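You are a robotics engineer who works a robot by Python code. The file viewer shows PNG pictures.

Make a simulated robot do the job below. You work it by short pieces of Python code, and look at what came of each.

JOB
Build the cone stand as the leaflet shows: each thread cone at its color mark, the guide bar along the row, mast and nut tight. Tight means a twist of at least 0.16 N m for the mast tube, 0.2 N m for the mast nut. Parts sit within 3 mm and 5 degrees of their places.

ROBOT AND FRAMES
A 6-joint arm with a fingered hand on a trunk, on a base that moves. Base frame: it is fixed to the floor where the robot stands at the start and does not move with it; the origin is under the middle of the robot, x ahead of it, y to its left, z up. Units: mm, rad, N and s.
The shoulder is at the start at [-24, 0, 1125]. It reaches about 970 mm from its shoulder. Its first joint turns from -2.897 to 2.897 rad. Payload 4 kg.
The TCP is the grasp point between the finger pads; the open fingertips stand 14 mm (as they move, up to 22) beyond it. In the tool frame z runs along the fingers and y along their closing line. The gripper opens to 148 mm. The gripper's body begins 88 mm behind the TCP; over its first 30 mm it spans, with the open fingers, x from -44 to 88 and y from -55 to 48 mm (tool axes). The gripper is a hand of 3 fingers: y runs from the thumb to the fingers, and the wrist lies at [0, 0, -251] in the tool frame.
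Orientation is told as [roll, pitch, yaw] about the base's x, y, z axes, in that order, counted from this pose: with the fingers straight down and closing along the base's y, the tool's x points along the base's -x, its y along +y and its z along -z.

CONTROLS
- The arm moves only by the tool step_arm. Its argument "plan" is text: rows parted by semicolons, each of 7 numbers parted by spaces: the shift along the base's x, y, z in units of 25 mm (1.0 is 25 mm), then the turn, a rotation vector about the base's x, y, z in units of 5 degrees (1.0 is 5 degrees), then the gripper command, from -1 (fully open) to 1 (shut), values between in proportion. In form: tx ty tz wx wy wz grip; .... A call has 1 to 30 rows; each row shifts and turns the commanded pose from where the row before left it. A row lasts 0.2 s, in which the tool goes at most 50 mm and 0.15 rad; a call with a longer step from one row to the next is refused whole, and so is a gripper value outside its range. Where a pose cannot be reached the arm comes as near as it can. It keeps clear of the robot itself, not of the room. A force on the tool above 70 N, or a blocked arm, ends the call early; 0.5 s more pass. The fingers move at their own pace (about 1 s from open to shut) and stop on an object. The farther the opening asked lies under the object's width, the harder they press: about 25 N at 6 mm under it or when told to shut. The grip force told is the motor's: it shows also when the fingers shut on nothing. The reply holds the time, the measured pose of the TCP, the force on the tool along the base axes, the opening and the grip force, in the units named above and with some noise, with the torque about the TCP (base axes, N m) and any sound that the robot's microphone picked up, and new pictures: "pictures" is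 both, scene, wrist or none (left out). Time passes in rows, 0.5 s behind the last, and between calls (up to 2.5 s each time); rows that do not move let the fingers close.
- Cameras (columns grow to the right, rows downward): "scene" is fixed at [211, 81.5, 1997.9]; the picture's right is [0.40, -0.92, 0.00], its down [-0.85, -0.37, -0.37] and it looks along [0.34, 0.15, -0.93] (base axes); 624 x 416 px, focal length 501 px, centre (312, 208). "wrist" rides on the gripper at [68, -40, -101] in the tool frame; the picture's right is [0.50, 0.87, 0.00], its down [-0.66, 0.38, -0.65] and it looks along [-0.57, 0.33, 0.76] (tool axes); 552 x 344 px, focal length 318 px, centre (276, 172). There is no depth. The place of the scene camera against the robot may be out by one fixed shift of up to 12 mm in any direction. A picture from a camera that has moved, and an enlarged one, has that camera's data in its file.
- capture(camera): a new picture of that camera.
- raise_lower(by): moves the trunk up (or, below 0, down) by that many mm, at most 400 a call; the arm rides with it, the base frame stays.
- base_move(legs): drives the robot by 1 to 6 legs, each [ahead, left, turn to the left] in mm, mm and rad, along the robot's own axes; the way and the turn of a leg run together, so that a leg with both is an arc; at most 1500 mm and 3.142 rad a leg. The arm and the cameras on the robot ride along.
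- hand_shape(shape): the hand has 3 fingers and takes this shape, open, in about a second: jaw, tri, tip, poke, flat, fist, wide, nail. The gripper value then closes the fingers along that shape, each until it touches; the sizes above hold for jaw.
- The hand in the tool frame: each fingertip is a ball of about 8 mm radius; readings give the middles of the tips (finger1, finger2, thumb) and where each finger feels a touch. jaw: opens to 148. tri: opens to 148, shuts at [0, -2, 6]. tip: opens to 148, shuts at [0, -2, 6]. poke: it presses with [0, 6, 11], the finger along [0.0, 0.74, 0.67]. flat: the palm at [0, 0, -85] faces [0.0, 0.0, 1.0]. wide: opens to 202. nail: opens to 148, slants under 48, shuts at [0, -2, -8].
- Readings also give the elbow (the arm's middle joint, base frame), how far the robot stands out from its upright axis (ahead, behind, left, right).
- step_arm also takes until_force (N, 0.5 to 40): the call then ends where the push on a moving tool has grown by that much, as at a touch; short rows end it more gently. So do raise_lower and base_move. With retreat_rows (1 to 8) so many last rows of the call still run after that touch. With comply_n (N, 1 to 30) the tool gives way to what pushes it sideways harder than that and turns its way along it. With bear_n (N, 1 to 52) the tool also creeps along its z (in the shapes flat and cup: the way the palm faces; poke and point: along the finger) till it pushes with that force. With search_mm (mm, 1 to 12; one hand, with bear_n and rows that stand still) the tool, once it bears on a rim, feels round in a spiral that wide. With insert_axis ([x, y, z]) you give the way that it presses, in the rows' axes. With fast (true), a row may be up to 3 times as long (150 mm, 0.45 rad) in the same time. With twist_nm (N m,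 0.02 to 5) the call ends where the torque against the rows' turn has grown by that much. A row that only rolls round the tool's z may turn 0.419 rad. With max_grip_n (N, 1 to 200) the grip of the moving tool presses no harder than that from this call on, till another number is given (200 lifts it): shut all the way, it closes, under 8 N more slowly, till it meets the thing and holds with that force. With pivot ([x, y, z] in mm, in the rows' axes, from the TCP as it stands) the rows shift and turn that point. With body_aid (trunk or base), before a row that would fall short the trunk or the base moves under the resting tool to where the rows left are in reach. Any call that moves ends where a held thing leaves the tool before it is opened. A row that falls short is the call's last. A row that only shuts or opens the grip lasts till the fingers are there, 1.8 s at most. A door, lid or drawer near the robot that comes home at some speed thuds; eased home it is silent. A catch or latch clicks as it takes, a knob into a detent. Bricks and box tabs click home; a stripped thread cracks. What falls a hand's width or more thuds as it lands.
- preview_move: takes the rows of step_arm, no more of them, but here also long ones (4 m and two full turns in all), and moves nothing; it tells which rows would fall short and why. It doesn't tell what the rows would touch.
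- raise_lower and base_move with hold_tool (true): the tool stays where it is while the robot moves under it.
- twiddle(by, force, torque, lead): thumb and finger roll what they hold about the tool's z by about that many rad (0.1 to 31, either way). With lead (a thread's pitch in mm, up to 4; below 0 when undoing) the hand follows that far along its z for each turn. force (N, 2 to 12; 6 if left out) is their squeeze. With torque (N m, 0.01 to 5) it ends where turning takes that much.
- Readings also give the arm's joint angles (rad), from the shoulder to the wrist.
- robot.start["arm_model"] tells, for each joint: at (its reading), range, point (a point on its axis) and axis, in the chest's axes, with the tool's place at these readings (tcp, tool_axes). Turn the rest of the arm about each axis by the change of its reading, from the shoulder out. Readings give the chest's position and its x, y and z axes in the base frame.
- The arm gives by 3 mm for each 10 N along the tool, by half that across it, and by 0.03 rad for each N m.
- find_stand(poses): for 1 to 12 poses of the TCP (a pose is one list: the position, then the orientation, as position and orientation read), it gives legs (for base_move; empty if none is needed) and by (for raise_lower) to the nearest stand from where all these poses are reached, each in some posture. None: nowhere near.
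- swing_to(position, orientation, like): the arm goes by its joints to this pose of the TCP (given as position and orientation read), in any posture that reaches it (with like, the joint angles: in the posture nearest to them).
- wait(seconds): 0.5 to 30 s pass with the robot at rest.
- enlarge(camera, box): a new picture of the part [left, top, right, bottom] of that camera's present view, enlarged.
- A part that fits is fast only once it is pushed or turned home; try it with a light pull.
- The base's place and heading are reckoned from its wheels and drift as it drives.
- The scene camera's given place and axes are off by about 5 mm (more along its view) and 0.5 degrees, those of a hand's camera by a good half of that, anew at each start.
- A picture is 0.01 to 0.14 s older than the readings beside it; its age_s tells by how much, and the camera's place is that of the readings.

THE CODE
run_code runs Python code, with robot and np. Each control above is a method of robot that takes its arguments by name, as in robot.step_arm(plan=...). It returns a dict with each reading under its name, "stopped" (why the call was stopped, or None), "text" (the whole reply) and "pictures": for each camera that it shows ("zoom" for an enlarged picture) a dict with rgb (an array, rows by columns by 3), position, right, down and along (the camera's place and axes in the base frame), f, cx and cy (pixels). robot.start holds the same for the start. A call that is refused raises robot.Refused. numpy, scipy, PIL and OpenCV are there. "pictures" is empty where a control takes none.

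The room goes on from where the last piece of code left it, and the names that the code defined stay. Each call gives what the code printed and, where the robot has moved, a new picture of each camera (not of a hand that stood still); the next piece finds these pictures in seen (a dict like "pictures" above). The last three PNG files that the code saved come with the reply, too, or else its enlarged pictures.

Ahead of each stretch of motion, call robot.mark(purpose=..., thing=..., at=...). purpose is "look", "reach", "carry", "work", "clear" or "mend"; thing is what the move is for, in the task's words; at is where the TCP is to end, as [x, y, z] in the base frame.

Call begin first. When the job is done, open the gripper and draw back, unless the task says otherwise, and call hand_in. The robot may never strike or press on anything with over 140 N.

Request:
begin()

```text
The code runs in /workdir/runs/start0.
clock: 0.0
position: [334.2, 86.0, 1168.2]
orientation: [-0.001, 0.0, 0.0]
force: [-0.2, -0.2, -0.6]
wrist_torque: [0.0, -0.04, 0.01]
grip_width: 148.1
finger_force: 0.0
shape: jaw
fingertips: [[71.3, 41.0, 6.0], [-70.9, 40.9, 5.9], [-0.1, -82.0, 6.1]]
joint angles: [-0.267, -0.147, 0.0, 1.936, -0.037, 1.223, -1.293]
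elbow: [8.1, -4.7, 1498.3]
trunk travel left (down, up): [-275.0, 42.0]
robot x, y, heading: [0.5, 1.8, -0.002]
stands out: [417.0, 278.0, 345.0, 260.0]
chest position: [-53.2, -0.6, 1129.6]
chest axes: [[0.9912, 0.0, -0.1322], [0.0, 1.0, 0.0], [0.1322, 0.0, 0.9912]]
at 0 s; pictures: scene, wrist
```

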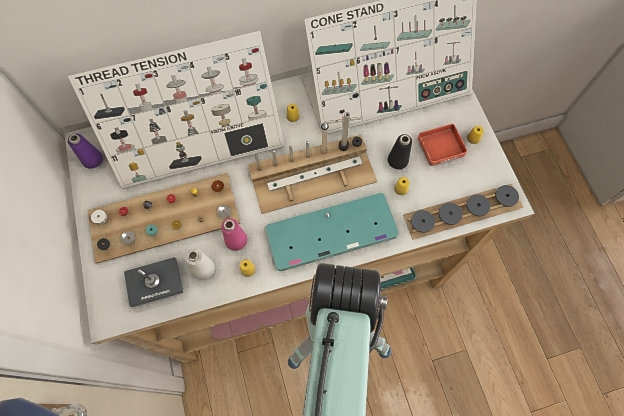

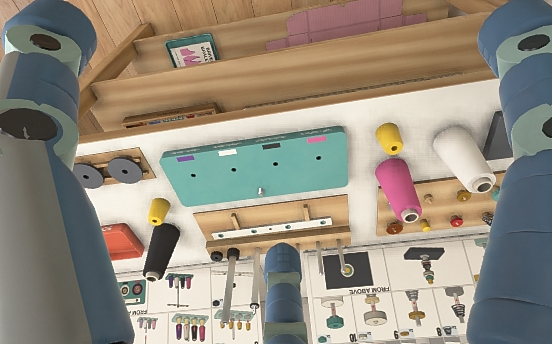

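```python
from PIL import Image
import json
print({k:(v if k!='pictures' else None) for k,v in robot.start.items()})
def save(p,name,scale=1):
    im=Image.fromarray(np.asarray(p['rgb']).astype(np.uint8))
    if scale!=1: im=im.resize((int(im.width*scale),int(im.height*scale)),Image.LANCZOS)
    im.save(name)
def zoom(cam,box,name,scale=1):
    r=robot.enlarge(camera=cam,box=box)
    p=r['pictures']['zoom']; save(p,name,scale); return p
z=zoom('scene',[295,0,490,130],'a.png',1.5)
print({k:(v if k!='rgb' else v.shape) for k,v in z.items()})
z=zoom('scene',[240,105,400,215],'b.png',1.5)
z=zoom('scene',[255,180,415,290],'c.png',1.5)
```

```text
{'stopped': None, 'text': 'clock: 0.0\nposition: [334.2, 86.0, 1168.2]\norientation: [-0.001, 0.0, 0.0]\nforce: [-0.2, -0.2, -0.6]\nwrist_torque: [0.0, -0.04, 0.01]\ngrip_width: 148.1\nfinger_force: 0.0\nshape: jaw\nfingertips: [[71.3, 41.0, 6.0], [-70.9, 40.9, 5.9], [-0.1, -82.0, 6.1]]\njoint angles: [-0.267, -0.147, 0.0, 1.936, -0.037, 1.223, -1.293]\nelbow: [8.1, -4.7, 1498.3]\ntrunk travel left (down, up): [-275.0, 42.0]\nrobot x, y, heading: [0.5, 1.8, -0.002]\nstands out: [417.0, 278.0, 345.0, 260.0]\nchest position: [-53.2, -0.6, 1129.6]\nchest axes: [[0.9912, 0.0, -0.1322], [0.0, 1.0, 0.0], [0.1322, 0.0, 0.9912]]', 'clock': 0.0, 'position': [334.2, 86.0, 1168.2], 'orientation': [-0.001, 0.0, 0.0], 'force': [-0.2, -0.2, -0.6], 'wrist_torque': [0.0, -0.04, 0.01], 'grip_width': 148.1, 'finger_force': 0.0, 'shape': 'jaw', 'fingertips': [[71.3, 41.0, 6.0], [-70.9, 40.9, 5.9], [-0.1, -82.0, 6.1]], 'joint angles': [-0.267, -0.147, 0.0, 1.936, -0.037, 1.223, -1.293], 'elbow': [8.1, -4.7, 1498.3], 'trunk travel left (down, up)': [-275.0, 42.0], 'robot x, y, heading': [0.5, 1.8, -0.002], 'stands out': [417.0, 278.0, 345.0, 260.0], 'chest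 position': [-53.2, -0.6, 1129.6], 'chest axes': [[0.9912, 0.0, -0.1322], [0.0, 1.0, 0.0], [0.1322, 0.0, 0.9912]], 'pictures': None, 'arm_model': {'at': [-0.26669, -0.14643, 0.0, 1.93592, -0.03718, 1.22417, -1.29364], 'range': [[-2.86234, 2.86234], [-1.46608, 2.05949], [0.0, 0.0], [0.03491, 2.56563], [-2.86234, 2.86234], [-2.00713, 2.00713], [-3.00197, 3.00197]], 'point': [[30.0, 0.0, -167.5], [30.0, 0.0, 0.0], [14.2, -4.3, 111.1], [13.6, -4.5, 375.9], [125.7, 26.1, 389.1], [347.0, 86.6, 338.1], [356.3, 86.6, 268.7]], 'axis': [[0.0, 0.0, -1.0], [-0.2635, 0.9647, 0.0], [0.0, 0.0, 0.0], [-0.2635, 0.9647, 0.0], [0.9417, 0.2572, -0.217], [-0.2711, 0.9619, -0.0363], [0.1325, 0.0, -0.9912]], 'slides': [False, False, False, False, False, False, False], 'tcp': [380.2, 86.6, 89.6], 'tool_axes': [[-0.9912, 0.0001, -0.1325], [0.0001, 1.0, 0.0], [0.1325, 0.0, -0.9912]]}}
{'position': array([ 211. ,   81.5, 1997.9]), 'right': array([ 0.3953, -0.9186,  0.    ]), 'down': array([-0.8525, -0.3668, -0.3724]), 'along': array([ 0.342 ,  0.1472, -0.9281]), 'f': 1603.6, 'cx': 54.4, 'cy': 665.6, 'age_s': 0.09, 'rgb': (416, 624, 3)}
at 0 s; pictures: a.png, b.png, c.png
```

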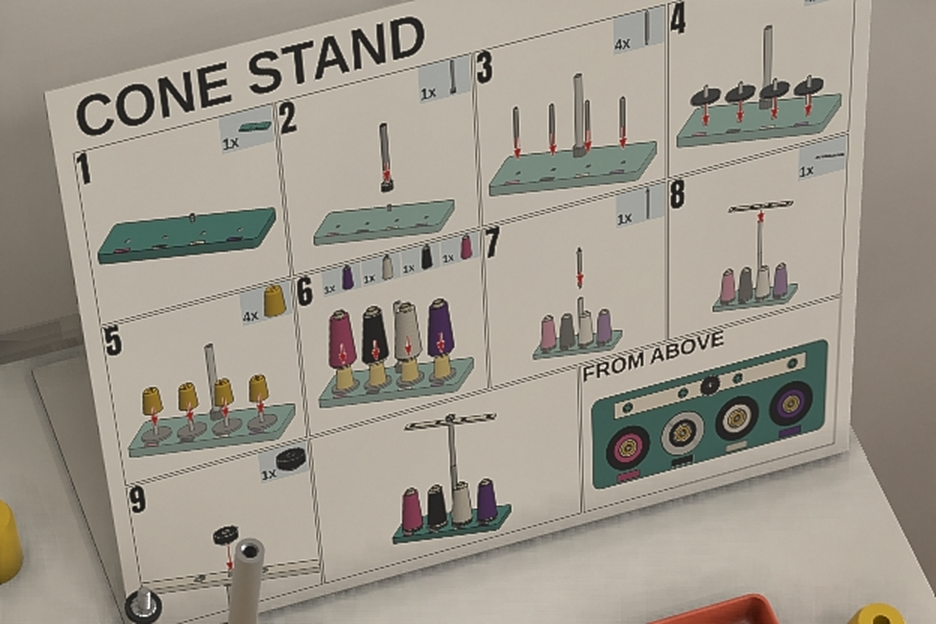

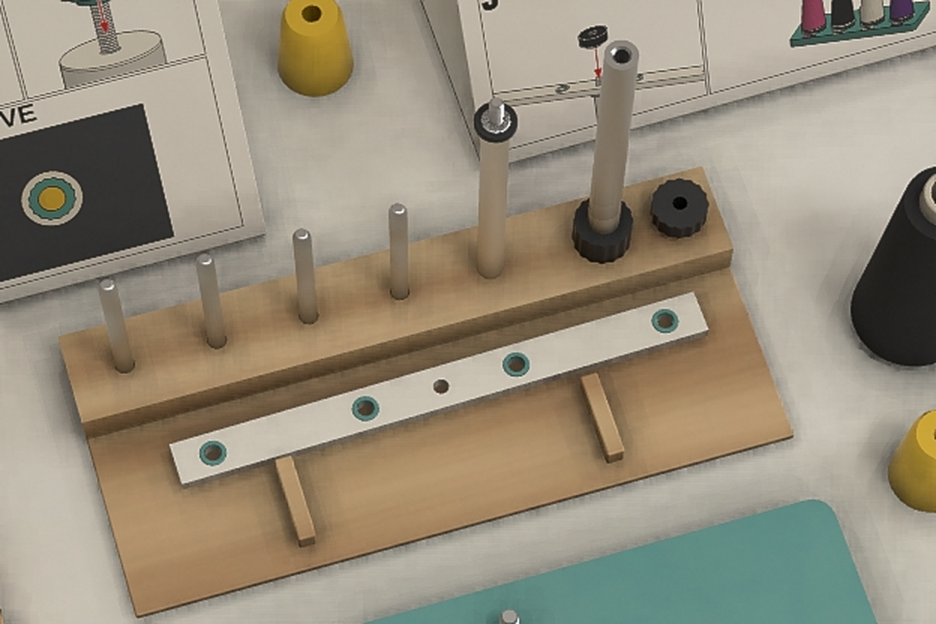

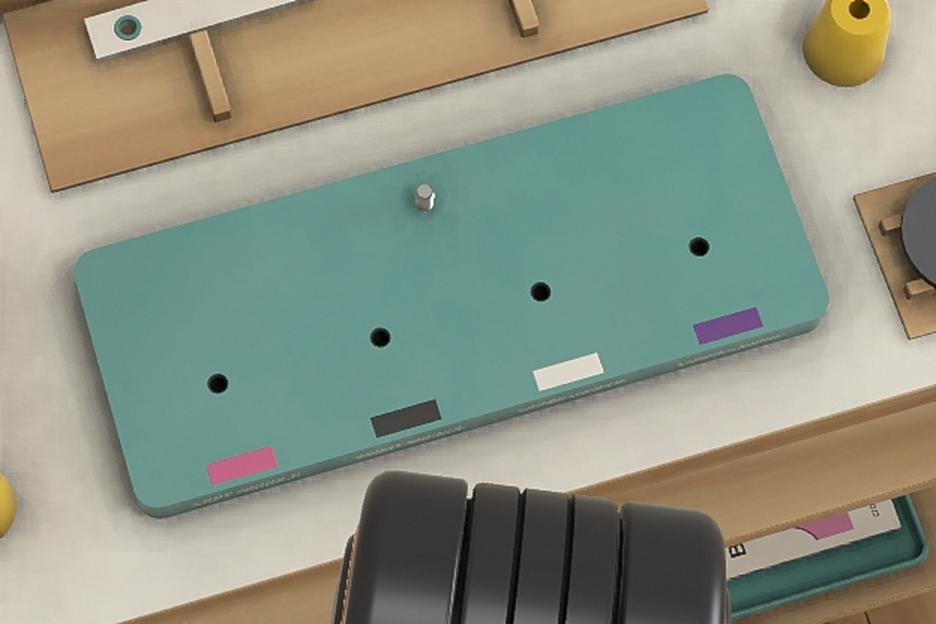

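```python
z=zoom('scene',[300,5,404,74],'a.png',1.6)
z=zoom('scene',[385,0,489,69],'b.png',1.6)
z=zoom('scene',[310,50,414,119],'c.png',1.6)
```

```text
at 0 s; pictures: a.png, b.png, c.png
```

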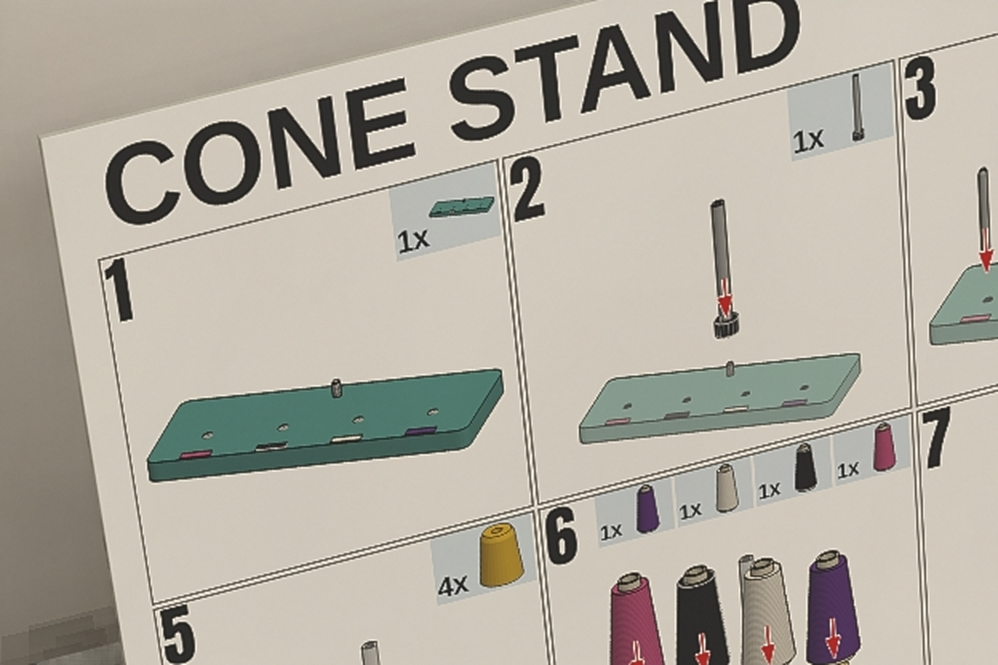

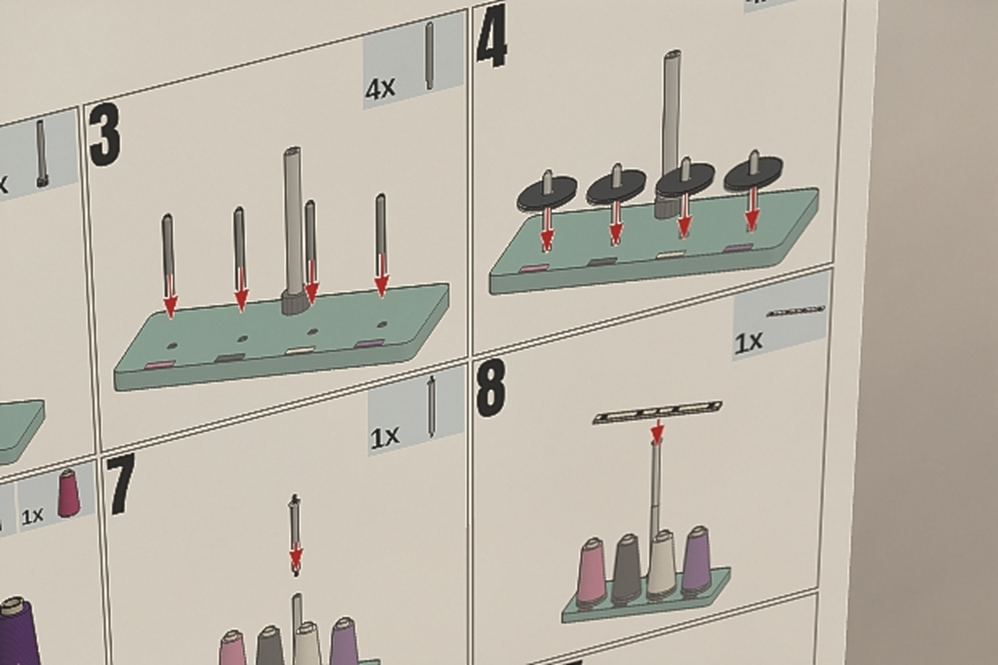

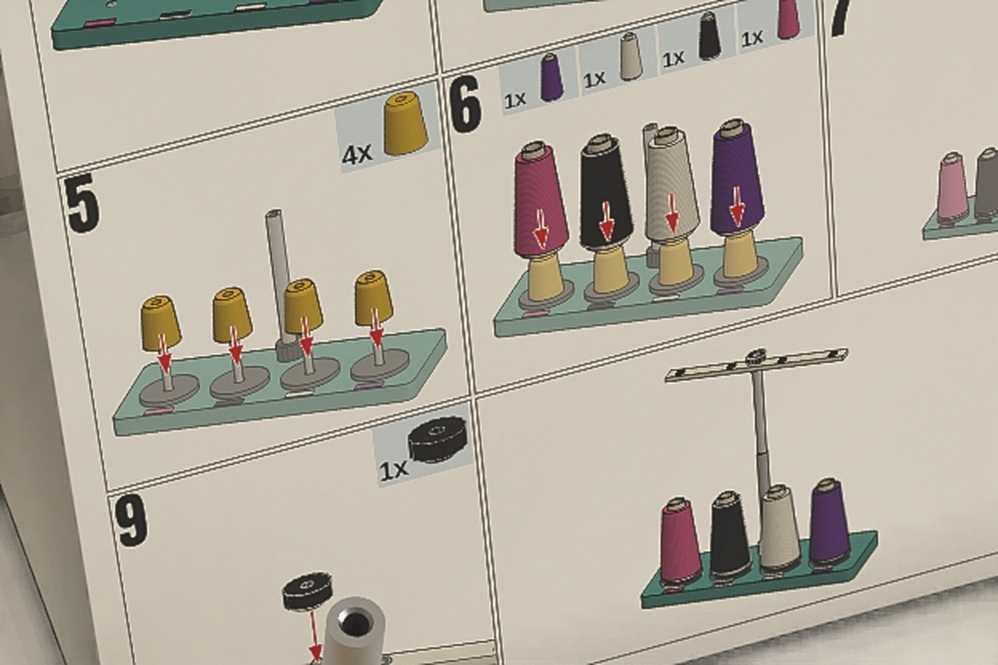

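```python
z=zoom('scene',[380,45,484,114],'a.png',1.6)
z=zoom('scene',[375,110,545,250],'b.png',1.6)
z=zoom('scene',[50,120,290,320],'c.png',1.6)
```

```text
at 0 s; pictures: a.png, b.png, c.png
```

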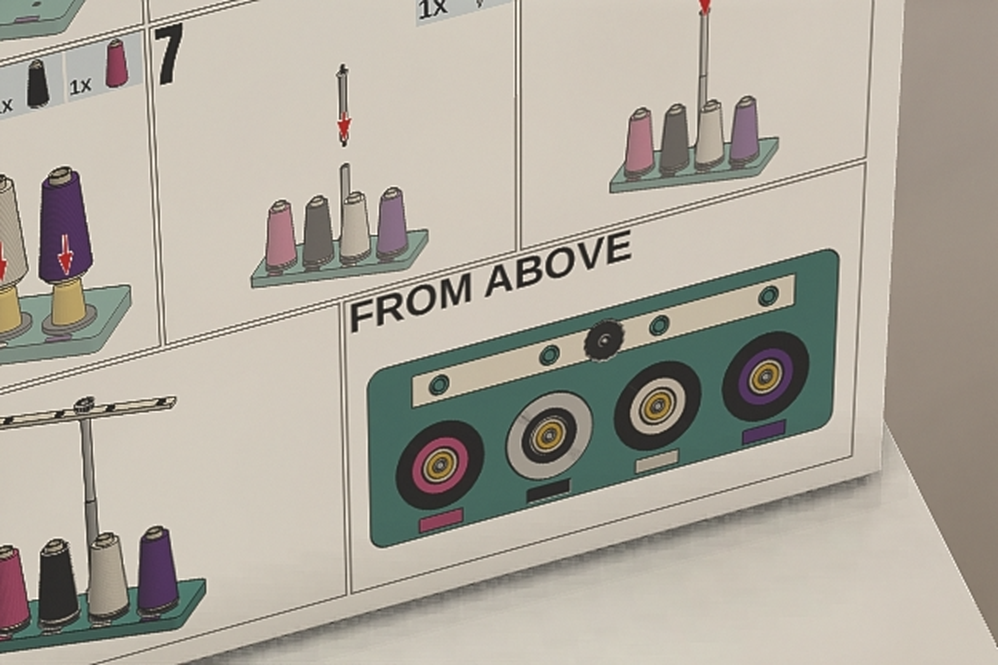

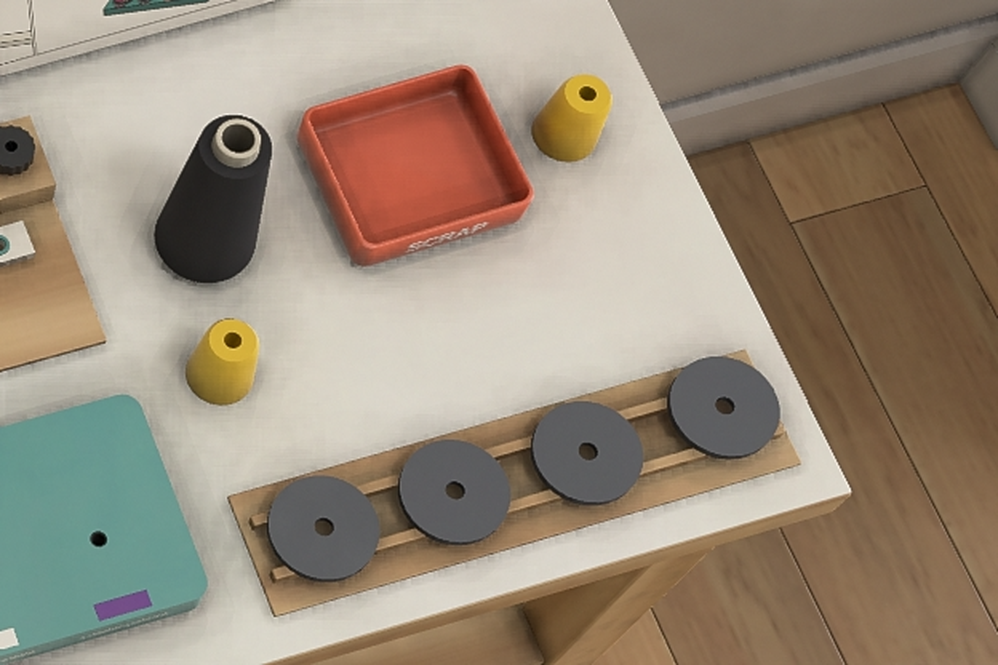

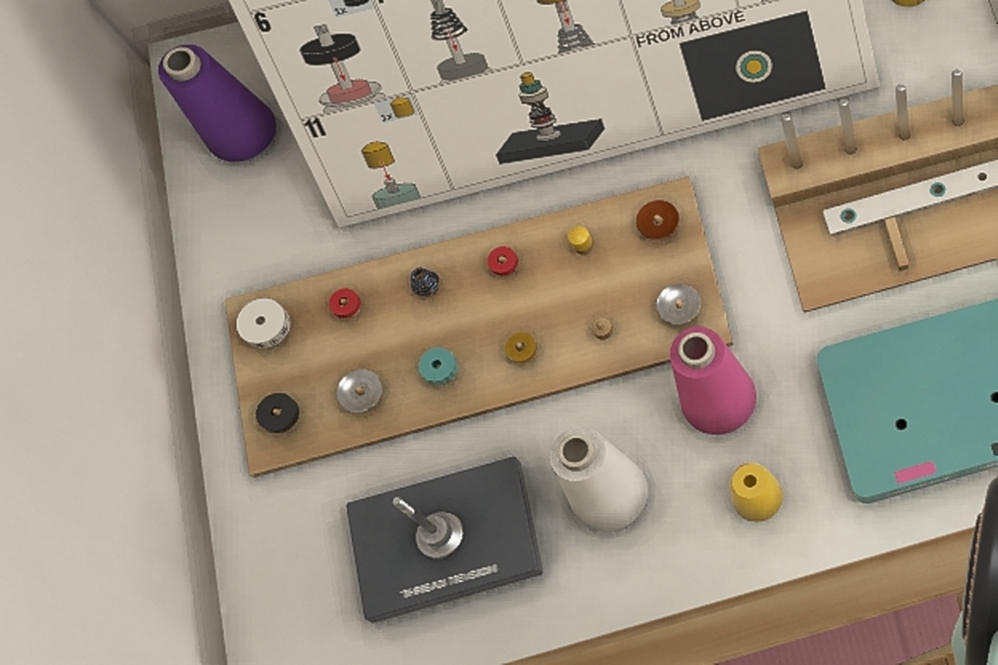

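```python
def ray(p,u,v):
    d=np.array(p['along'])+np.array(p['right'])*(u-p['cx'])/p['f']+np.array(p['down'])*(v-p['cy'])/p['f']
    return np.array(p['position'],float),d/np.linalg.norm(d)
def onz(p,u,v,z):
    o,d=ray(p,u,v); return o+d*(z-o[2])/d[2]
def proj(p,X):
    q=np.array(X,float)-np.array(p['position']); zz=q@np.array(p['along'])
    return np.array([p['cx']+p['f']*(q@np.array(p['right']))/zz,p['cy']+p['f']*(q@np.array(p['down']))/zz])
def tri(rays):
    A=np.zeros((3,3));b=np.zeros(3)
    for o,d in rays:
        M=np.eye(3)-np.outer(d,d);A+=M;b+=M@o
    X=np.linalg.solve(A,b)
    return X,[float(np.linalg.norm(np.cross(X-o,d))) for o,d in rays]
np.set_printoptions(precision=2,suppress=True,linewidth=160)
S0=robot.start['pictures']['scene'];W0=robot.start['pictures']['wrist']
print({k:v for k,v in W0.items() if k!='rgb'})
wa=zoom('wrist',[150,110,360,241],'a.png',2)
wb=zoom('wrist',[185,190,395,321],'b.png',2)
wc=zoom('wrist',[340,100,550,231],'c.png',2)
print(wa['rgb'].shape)
```

```text
{'position': array([ 264.9,   47.3, 1270.3]), 'right': array([-0.5 ,  0.87,  0.  ]), 'down': array([0.66, 0.38, 0.65]), 'along': array([ 0.57,  0.33, -0.76]), 'f': 318.2, 'cx': 276.0, 'cy': 172.0, 'age_s': 0.034}
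(344, 552, 3)
at 0 s; pictures: a.png, b.png, c.png
```

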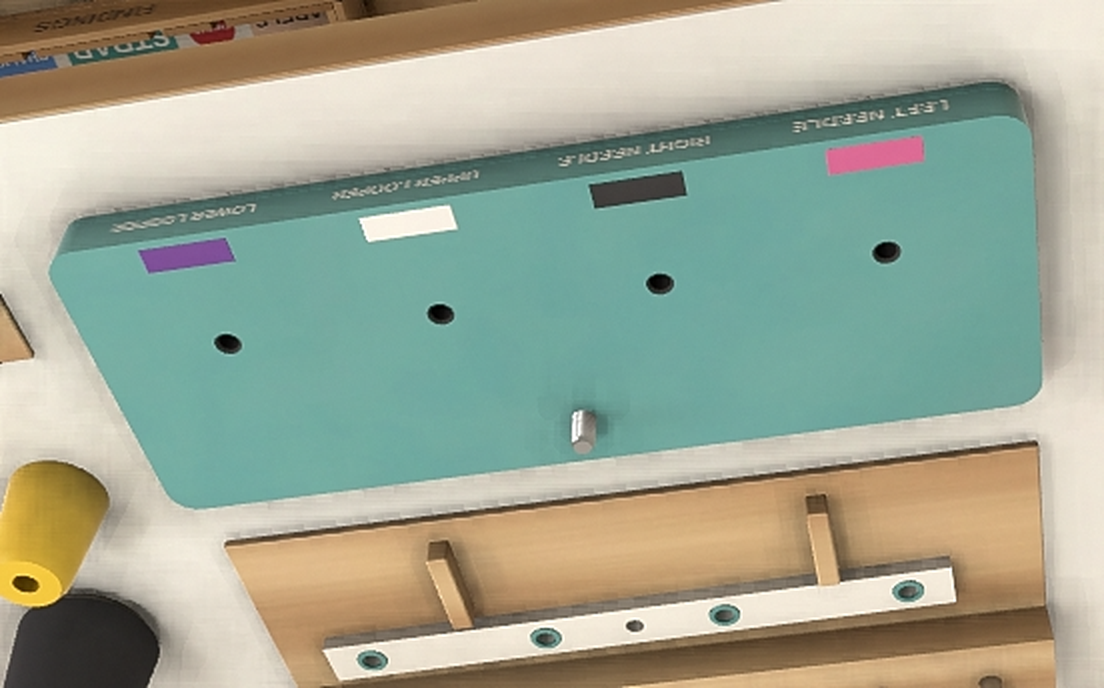

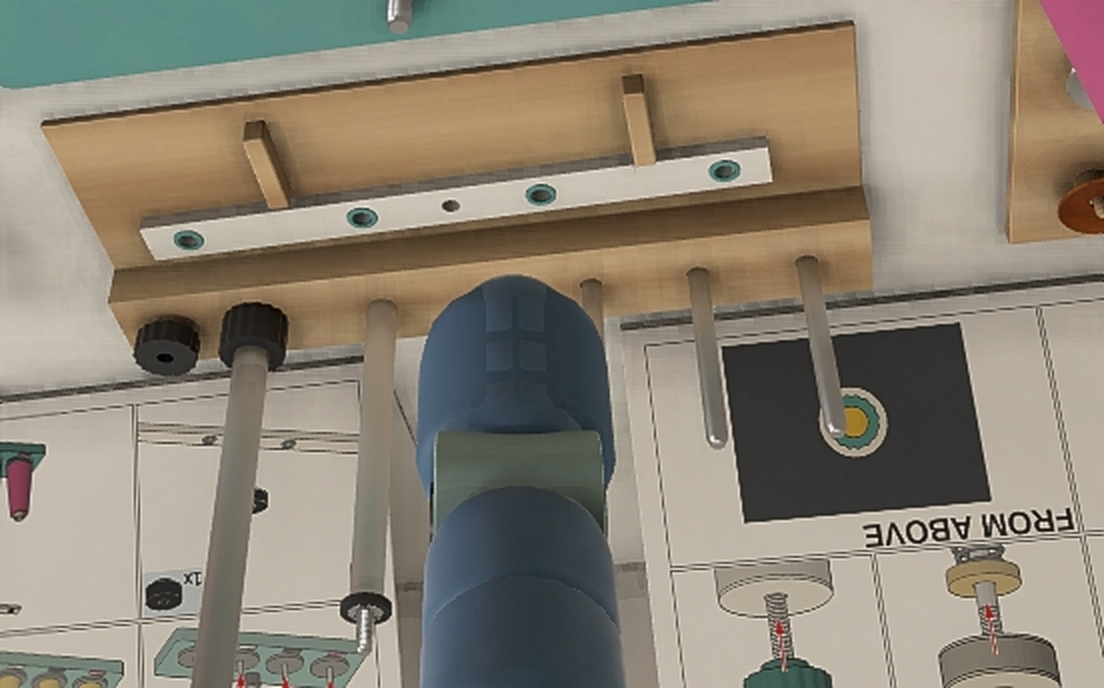

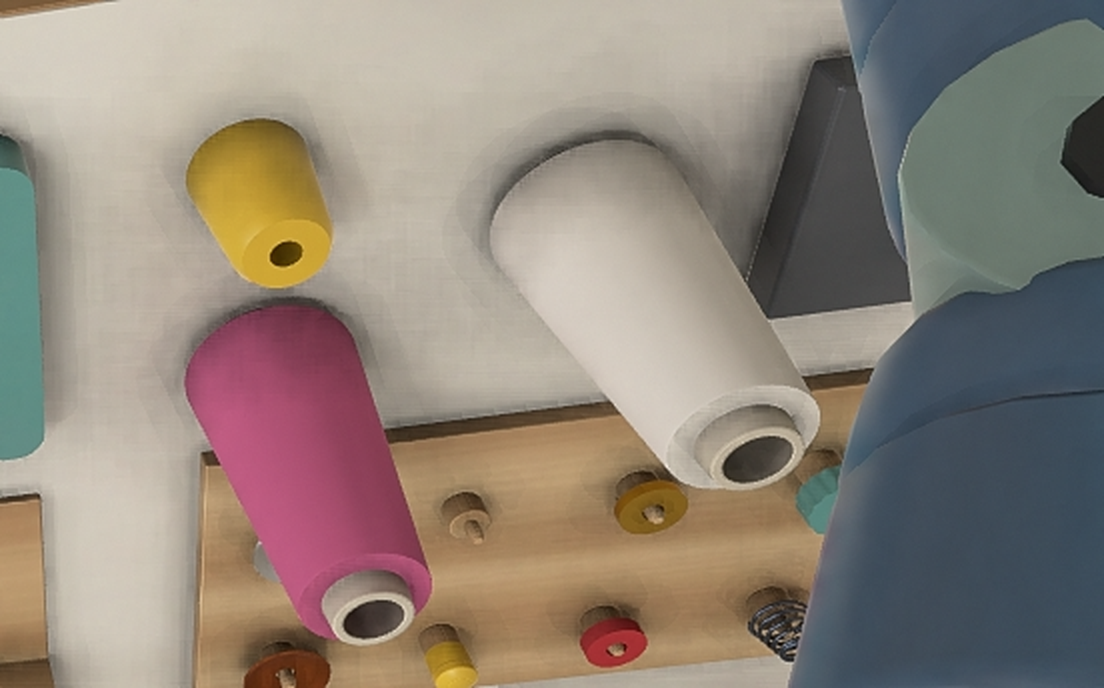

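```python
sb=zoom('scene',[240,105,400,215],'b.png',1.5)
sc=zoom('scene',[255,180,415,290],'c.png',1.5)
sl=zoom('scene',[50,120,290,320],'c.png',1.6)
def R(p,uv,s): return ray(p,uv[0]/s,uv[1]/s)
pairs={'h_pink':(sc,(218,383),1.5,wa,(886,252)),'h_black':(sc,(380,337),1.5,wa,(659,284)),'h_white':(sc,(540,291),1.5,wa,(440,314)),'h_purple':(sc,(699,246),1.5,wa,(228,343)),
'stud':(sc,(424,191),1.5,wa,(582,446)),
'b1':(sb,(213,453),1.5,wa,(907,591)),'b2':(sb,(366,408),1.5,wa,(724,615)),'bc':(sb,(441,386),1.5,wa,(635,626)),'b3':(sb,(516,363),1.5,wa,(545,637)),'b4':(sb,(665,321),1.5,wa,(372,660)),
'p1t':(sb,(107,285),1.5,wb,(836,432)),'p2t':(sb,(205,259),1.5,wb,(716,441)),
'p1b':(sb,(124,366),1.5,wb,(806,262)),'p2b':(sb,(217,342),1.5,wb,(698,274)),'p3b':(sb,(309,317),1.5,wb,(591,286)),
'nut':(sb,(680,203),1.5,wb,(165,357)),'umast':(sb,(497,102),1.5,wb,(364,650)),
'rackcL':(sb,(137,615),1.5,wa,(1038,444)),'rackcR':(sb,(792,435),1.5,wa,(226,543)),
'yel1':(sl,(750,481),1.6,wc,(286,254)),'pink':(sl,(695,348),1.6,wc,(372,618)),'white':(sl,(575,450),1.6,wc,(757,458)),
}
for k,(p1,a,s,p2,b) in pairs.items():
    X,e=tri([R(p1,a,s),R(p2,b,2)]); print(k,X,np.round(e,1))
import os
for f in ['a.png','b.png','c.png']: os.remove(f)
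```

```text
h_pink [516.84 271.   854.17] [3.3 3.3]
h_black [564.25 216.26 852.28] [2.2 2.2]
h_white [611.41 161.15 851.06] [1.3 1.3]
h_purple [657.58 105.52 851.53] [0.7 0.7]
stud [627.22 222.61 868.26] [2. 2.]
b1 [652.51 376.1  849.54] [3.4 3.4]
b2 [700.5  322.95 848.54] [3.1 3.1]
bc [724.47 296.57 847.64] [2.9 2.9]
b3 [749.5  269.96 846.19] [2.3 2.3]
b4 [795.59 215.66 847.4 ] [1.9 1.9]
p1t [671.24 427.38 936.8 ] [3.6 3.6]
p2t [700.13 395.36 934.66] [3.3 3.3]
p1b [670.42 427.12 861.83] [3.6 3.6]
p2b [697.78 394.26 861.94] [3.4 3.4]
p3b [725.95 361.84 861.44] [3.2 3.2]
nut [841.57 228.6  871.31] [2. 2.]
umast [ 782.43  297.21 1001.19] [2.4 2.4]
rackcL [571.13 376.3  841.  ] [4.4 4.4]
rackcR [771.05 142.91 835.83] [1.2 1.2]
yel1 [429.08 345.23 882.16] [4.4 4.4]
pink [482.69 402.24 954.39] [4. 4.]
white [387.11 440.36 956.94] [5. 5.]
at 0 s; pictures: 014_zoom.png, 015_zoom.png, 016_zoom.png
```

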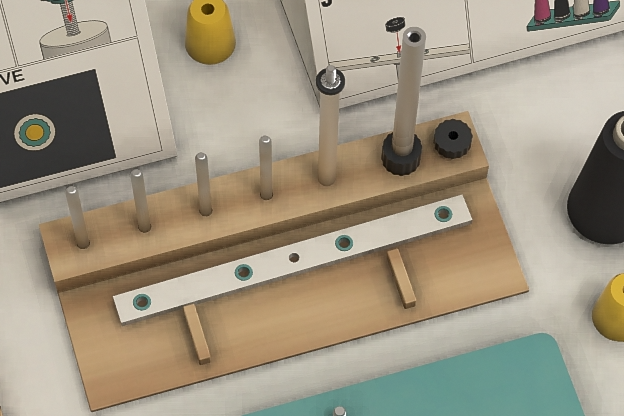

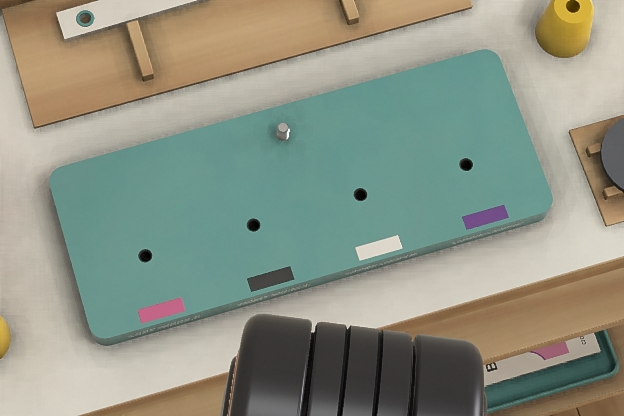

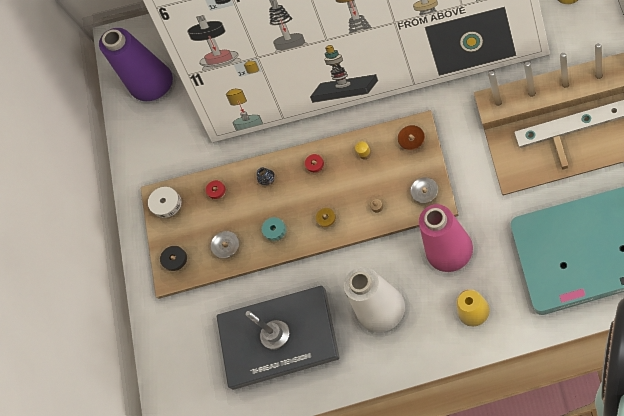

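```python
np.set_printoptions(precision=4,suppress=True,linewidth=160)
print({k:v for k,v in W0.items() if k!='rgb'})
np.set_printoptions(precision=1,suppress=True,linewidth=160)
h=[onz(sc,a/1.5,b/1.5,852) for a,b in [(218,383),(380,337),(540,291),(699,246)]]
U=(h[3]-h[0]);print(np.linalg.norm(U)/3);U/=np.linalg.norm(U);V=np.array([-U[1],U[0],0]);print(np.degrees(np.arctan2(V[1],V[0])))
def T(X): return np.array([X@U,X@V,X[2]])
for k,(uv,z) in {'tabFL':((90,343),835),'tabFR':((535,213),835),'tabBL':((67,131),835),'leafL_bl':((122,187),835),'leafL_br':((284,145),835),'leafR_bl':((323,132),835),'leafR_br':((472,94),835),
 'yel1':((247,268),850),'yel2':((402,186),850),'yel3':((476,135),850),'yel4':((293,113),850),'purple':((91,156),840),'black':((399,158),840),'pink':((235,239),840),'white':((203,268),840),
 'd1':((422,221),850),'d4':((507,195),850),'stud':((328,215),860),'tube':((343,146),870),'pin1':((259,169),862),'wall':((100,365),835)}.items():
    X=onz(S0,*uv,z);print(k,X,T(X))
print([T(x) for x in h])
z1=zoom('scene',[300,100,404,169],'a.png',2)
z2=zoom('scene',[250,85,354,154],'b.png',2)
z3=zoom('wrist',[190,240,290,344],'c.png',2)
```

```text
{'position': array([ 264.9,   47.3, 1270.3]), 'right': array([-0.4994,  0.8664,  0.0001]), 'down': array([0.6556, 0.3779, 0.6537]), 'along': array([ 0.5663,  0.3266, -0.7567]), 'f': 318.2, 'cx': 276.0, 'cy': 172.0, 'age_s': 0.034}
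71.46858204551793
39.92232948224611
tabFL [140.  596.4 835. ] [-367.5  490.1  835. ]
tabFR [ 846.7 -249.5  835. ] [734.8 489.2 835. ]
tabBL [584.5 953.  835. ] [-355.8 1059.9  835. ]
leafL_bl [501.4 732.6 835. ] [-240.1  854.6  835. ]
leafL_br [774.6 404.3 835. ] [187.  853.5 835. ]
leafR_bl [851.4 325.2 835. ] [297.  861.6 835. ]
leafR_br [1124.    -4.9  835. ] [725.1 858.9 835. ]
yel1 [433.6 344.  850. ] [ 14.5 553.3 850. ]
yel2 [778.1  79.4 850. ] [438.5 647.7 850. ]
yel3 [993.3 -49.9 850. ] [675.7 729.8 850. ]
yel4 [865.1 418.3 850. ] [234.4 931.9 850. ]
purple [544.4 850.1 840. ] [-302.6  963.1  840. ]
black [855.2 113.1 840. ] [462.1 728.5 840. ]
pink [489.2 404.9 840. ] [  3.4 635.  840. ]
white [394.2 442.3 840. ] [-86.2 586.2 840. ]
d1 [708.8   3.2 850. ] [452.4 545.6 850. ]
d4 [ 858.3 -169.4  850. ] [680.8 549.6 850. ]
stud [628.8 219.  860. ] [235.6 622.8 860. ]
tube [814.5 255.1 870. ] [327.1 788.4 870. ]
pin1 [674.1 426.3 862. ] [105.7 790.5 862. ]
wall [108.2 550.  835. ] [-352.3  436.   835. ]
[array([127.2, 571.6, 852. ]), array([198.5, 571.5, 852. ]), array([269.9, 571.7, 852. ]), array([341.6, 571.6, 852. ])]
at 0 s; pictures: a.png, b.png, c.png
```

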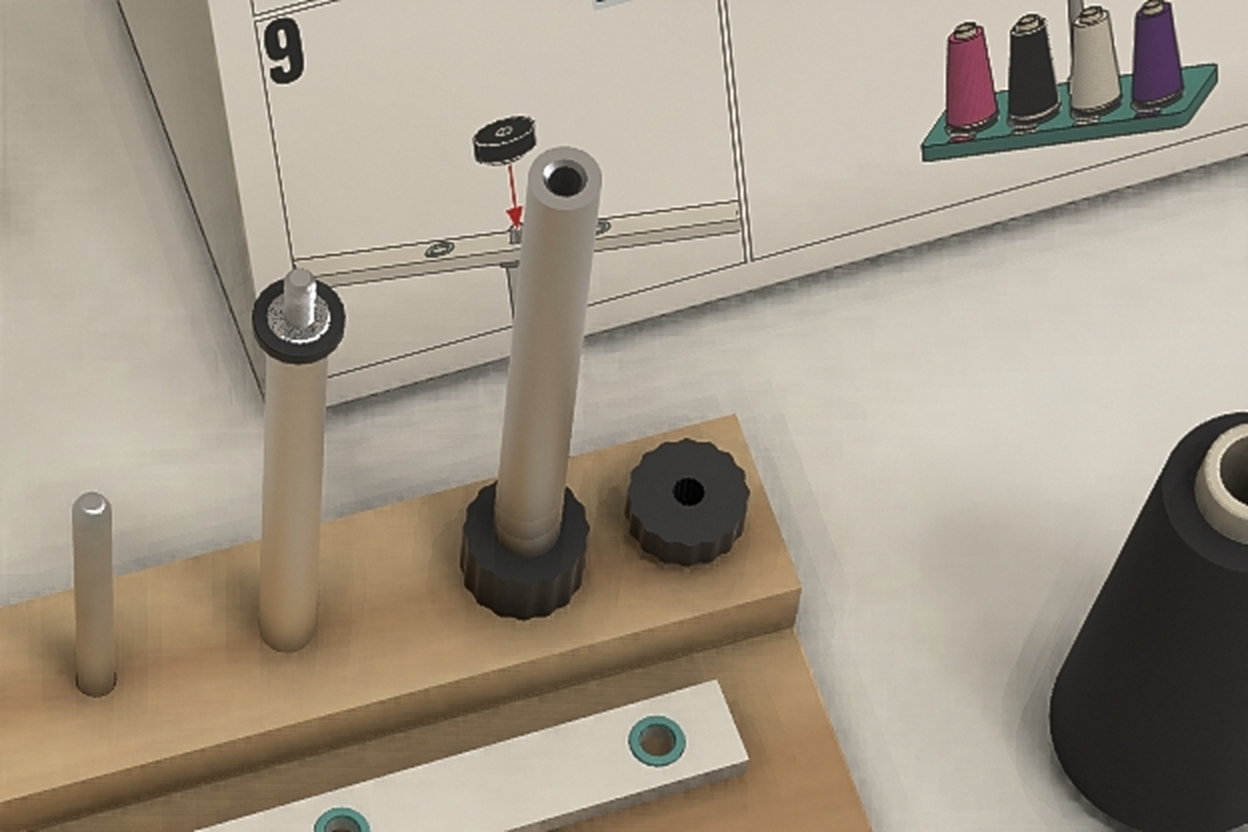

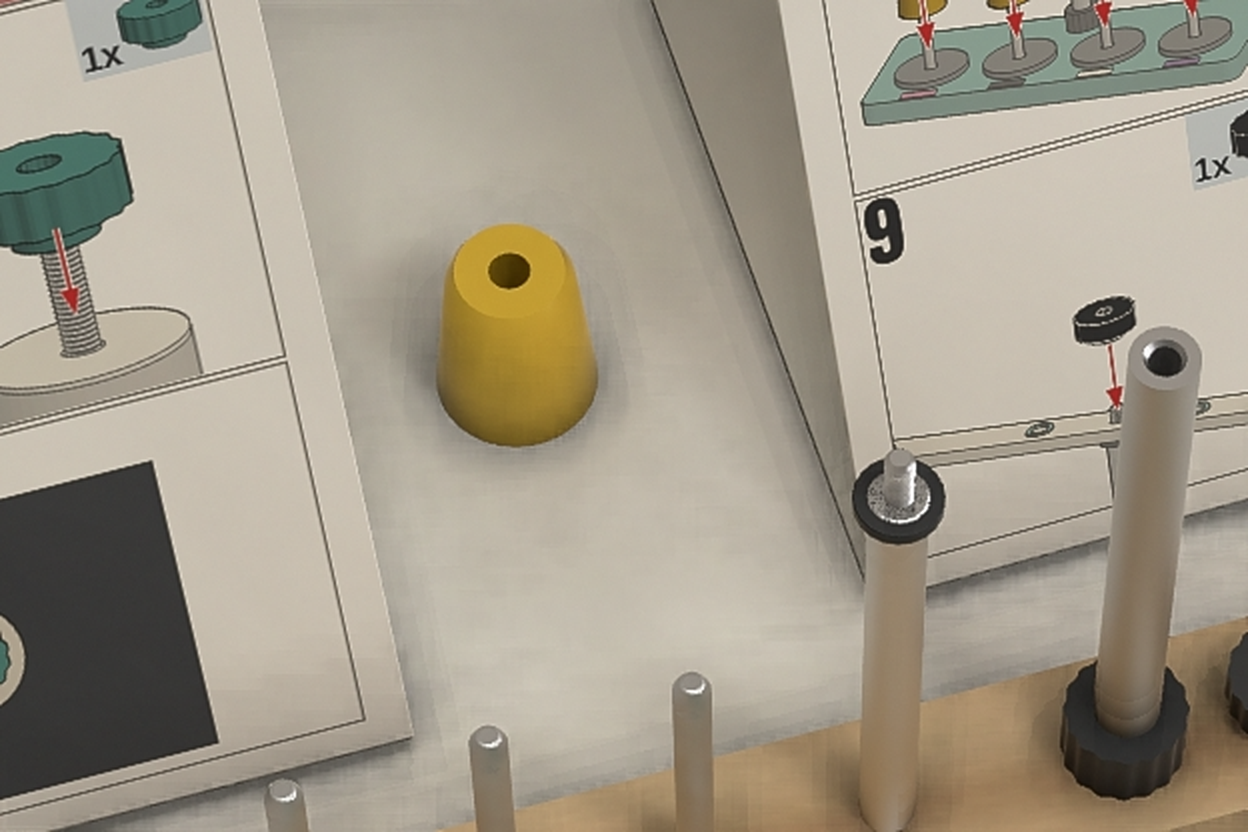

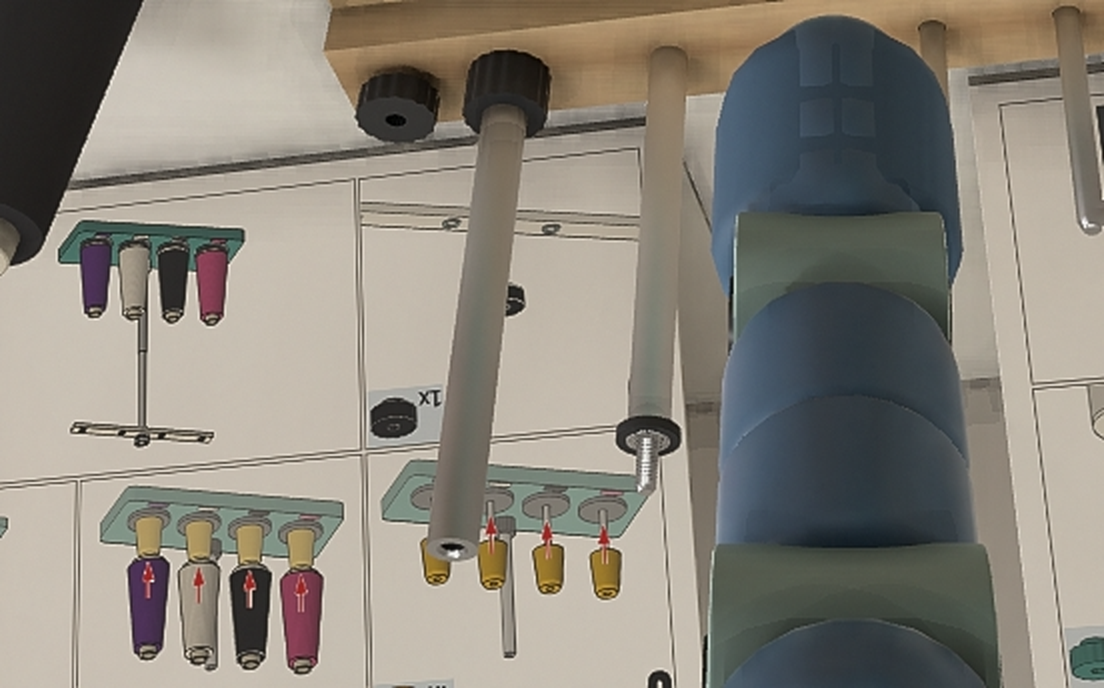

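```python
def onplane(p,u,v,n,c):
    o,d=ray(p,u,v); n=np.array(n,float); return o+d*(c-o@n)/(d@n)
for k,(a,b) in {'tubetop':((564,178),(452,549)),'umtop':((300,277),(646,488)),'collar':((299,320),(648,438)),'nut':((688,491),(396,120))}.items():
    X,e=tri([R(z1,a,2),R(z3,b,2)]);print(k,X,T(X),np.round(e,1))
for k,(uv,c) in {'R_tl':((304.5,19.5),297),'L_tl':((68,62),-240),'L_tr':((262,31),187)}.items():
    X=onplane(S0,*uv,U,c);print(k,X,T(X))
def size(p,s,px,X): return px/s/p['f']*((np.array(X)-p['position'])@p['along'])
print('tube d',size(z1,2,73,[815,258,1030]),'bore',size(z1,2,33,[815,258,1030]),size(z1,2,45,[815,258,1030]),'knob',size(z1,2,127,[815,258,880]),'nut',size(z1,2,122,[841,228,871]),'hole',size(z1,2,31,[841,228,871]))
print('um d',size(z1,2,60,[782,297,950]),'collar',size(z1,2,93,[782,297,985]),'stud',size(z1,2,30,[782,297,1000]),'pin',size(z1,2,38,[755,330,930]))
print('holder top',size(z2,2,111,[865,418,880]),'bottom',size(z2,2,161,[865,418,835]),'hole',size(z2,2,42,[865,418,880]))
print('base hole',size(sc,1.5,21,[564,216,852]),'stud',size(sc,1.5,17,[627,222,868]),'barhole',size(sb,1.5,16,[724,296,848]))
sr=zoom('scene',[400,175,530,245],'a.png',2)
sp=zoom('scene',[55,120,135,180],'b.png',2)
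sy=zoom('scene',[380,115,495,200],'c.png',2)
```

```text
tubetop [ 815.8  256.5 1013.8] [ 326.8  790.2 1013.8] [1.7 1.7]
umtop [ 782.7  297.5 1001. ] [ 274.2  791.2 1001. ] [2.3 2.3]
collar [781.5 296.8 987.5] [273.9 789.8 987.5] [2.2 2.2]
nut [841.4 228.7 871.7] [364.5 792.1 871.7] [2.1 2.1]
R_tl [ 976.6  430.  1079.3] [ 297.  1024.9 1079.3]
L_tl [ 651.7  858.3 1090.2] [-240.  1050.6 1090.2]
L_tr [ 867.8  482.4 1131.2] [ 187.   975.1 1131.2]
tube d 13.728098192370375 bore 6.205852607509895 8.462526282968039 knob 26.823280894335987 nut 26.02751923703729 hole 6.6135499700668525
um d 11.96886543386437 collar 18.049369137260122 stud 5.752924751388566 pin 7.669923374463698
holder top 24.194356053147974 bottom 36.21089810922275 hole 9.154621209299235
base hole 8.89477001741333 stud 7.245856658399734 barhole 7.172139179990502
at 0 s; pictures: a.png, b.png, c.png
```

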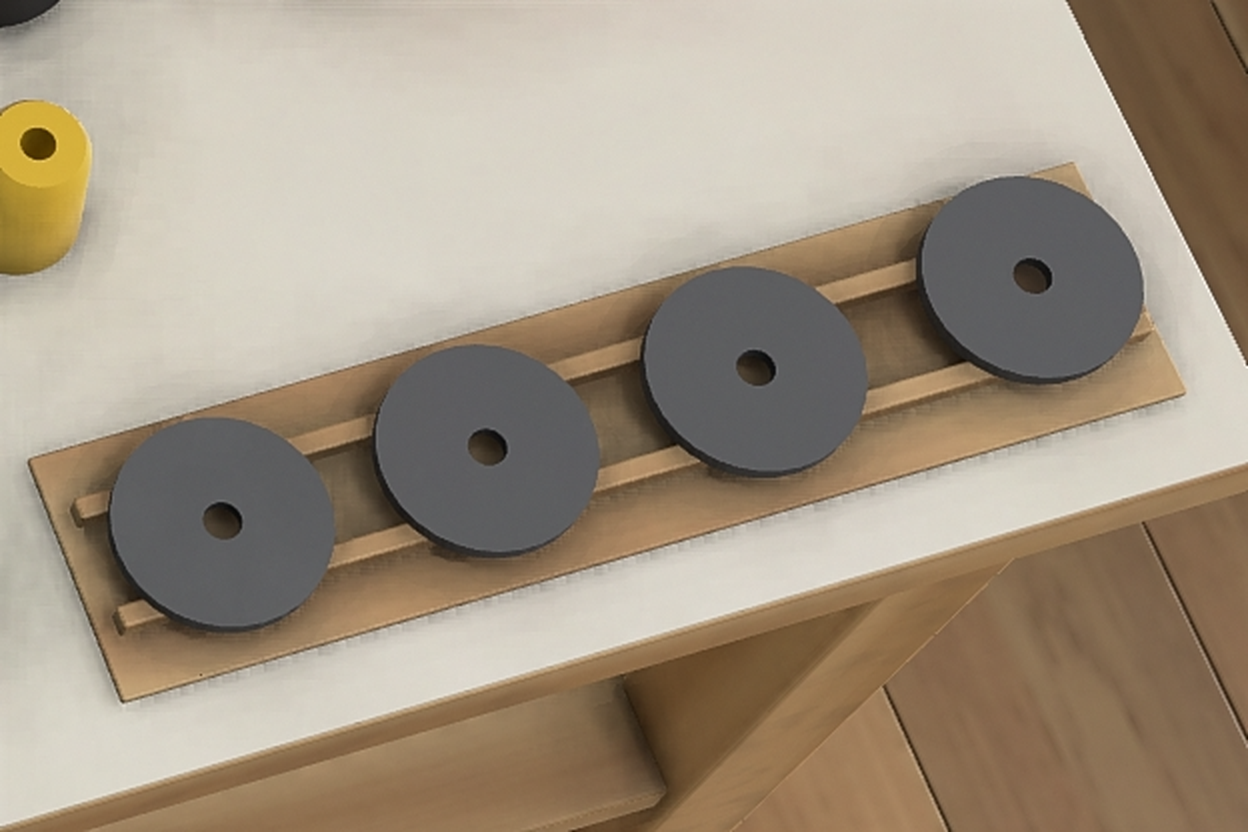

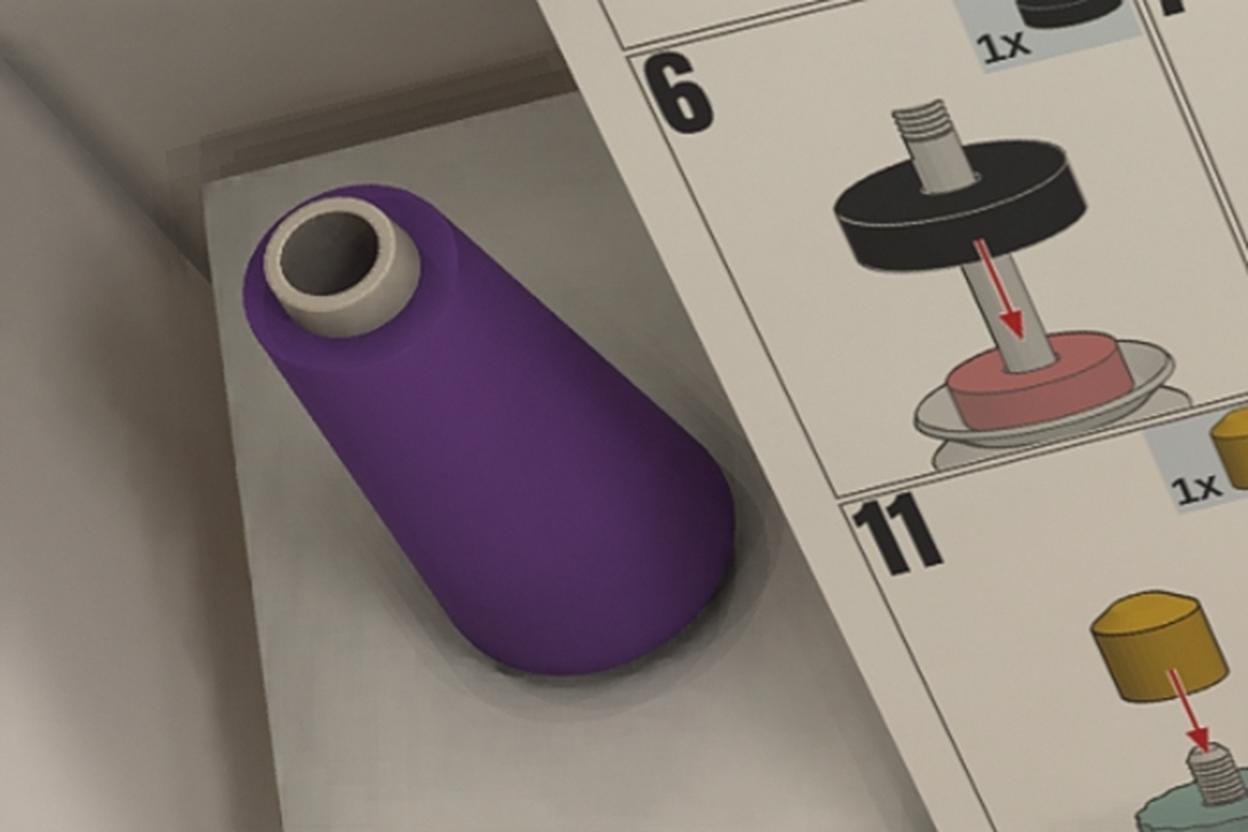

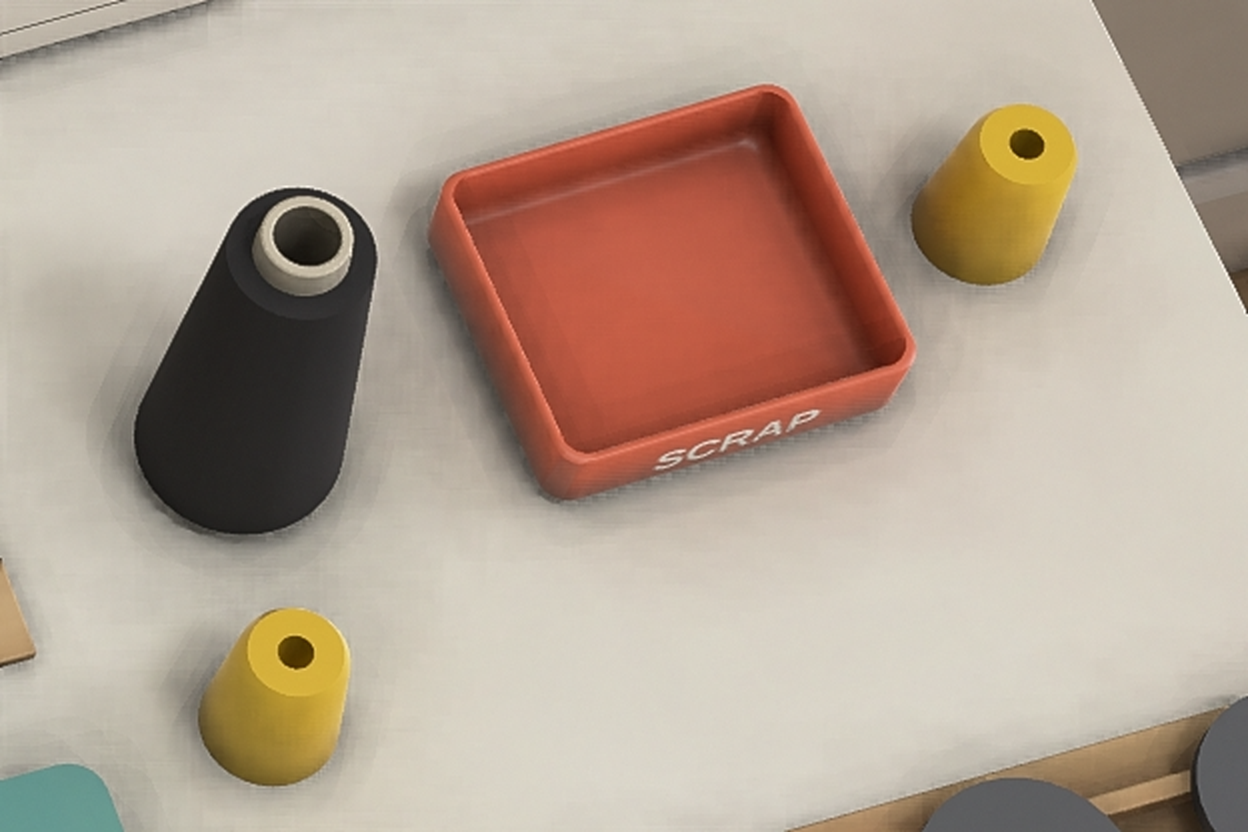

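```python
_=zoom('scene',[0,260,234,416],'a.png',1.5)
_=zoom('scene',[180,230,500,416],'b.png',1.5)
def B(u,v,z): return U*u+V*v+np.array([0,0,z])
th=np.arctan2(V[1],V[0]); yaw=th-np.radians(30)
def P(u,v,z,y=yaw): return [float(a) for a in B(u,v,z)]+[0,0,float(y)]
for name,poses in {'main':[P(327,790,990),P(105,790,925),P(235,622,985),P(127,572,900),P(681,549,850),P(364,790,868),P(235,622,1150)],
 'main2':[P(327,790,990),P(105,790,925),P(235,622,985),P(127,572,900),P(681,549,850),P(364,790,868),P(235,622,1150),P(676,730,870),P(-86,586,940),P(234,932,870)],
 'purple':[P(-302,963,940)]}.items():
    try:
        r=robot.find_stand(poses=poses);print(name,r['text'])
    except Exception as e: print(name,e)
```

```text
main legs: [[375.0, 0.0, 0.0]]
by: 0.0
main2 legs: [[450.0, 0.0, 0.0], [0.0, 0.0, 0.262]]
by: 0.0
purple legs: None
by: None
at 0 s; pictures: scene, wrist, a.png, b.png
```

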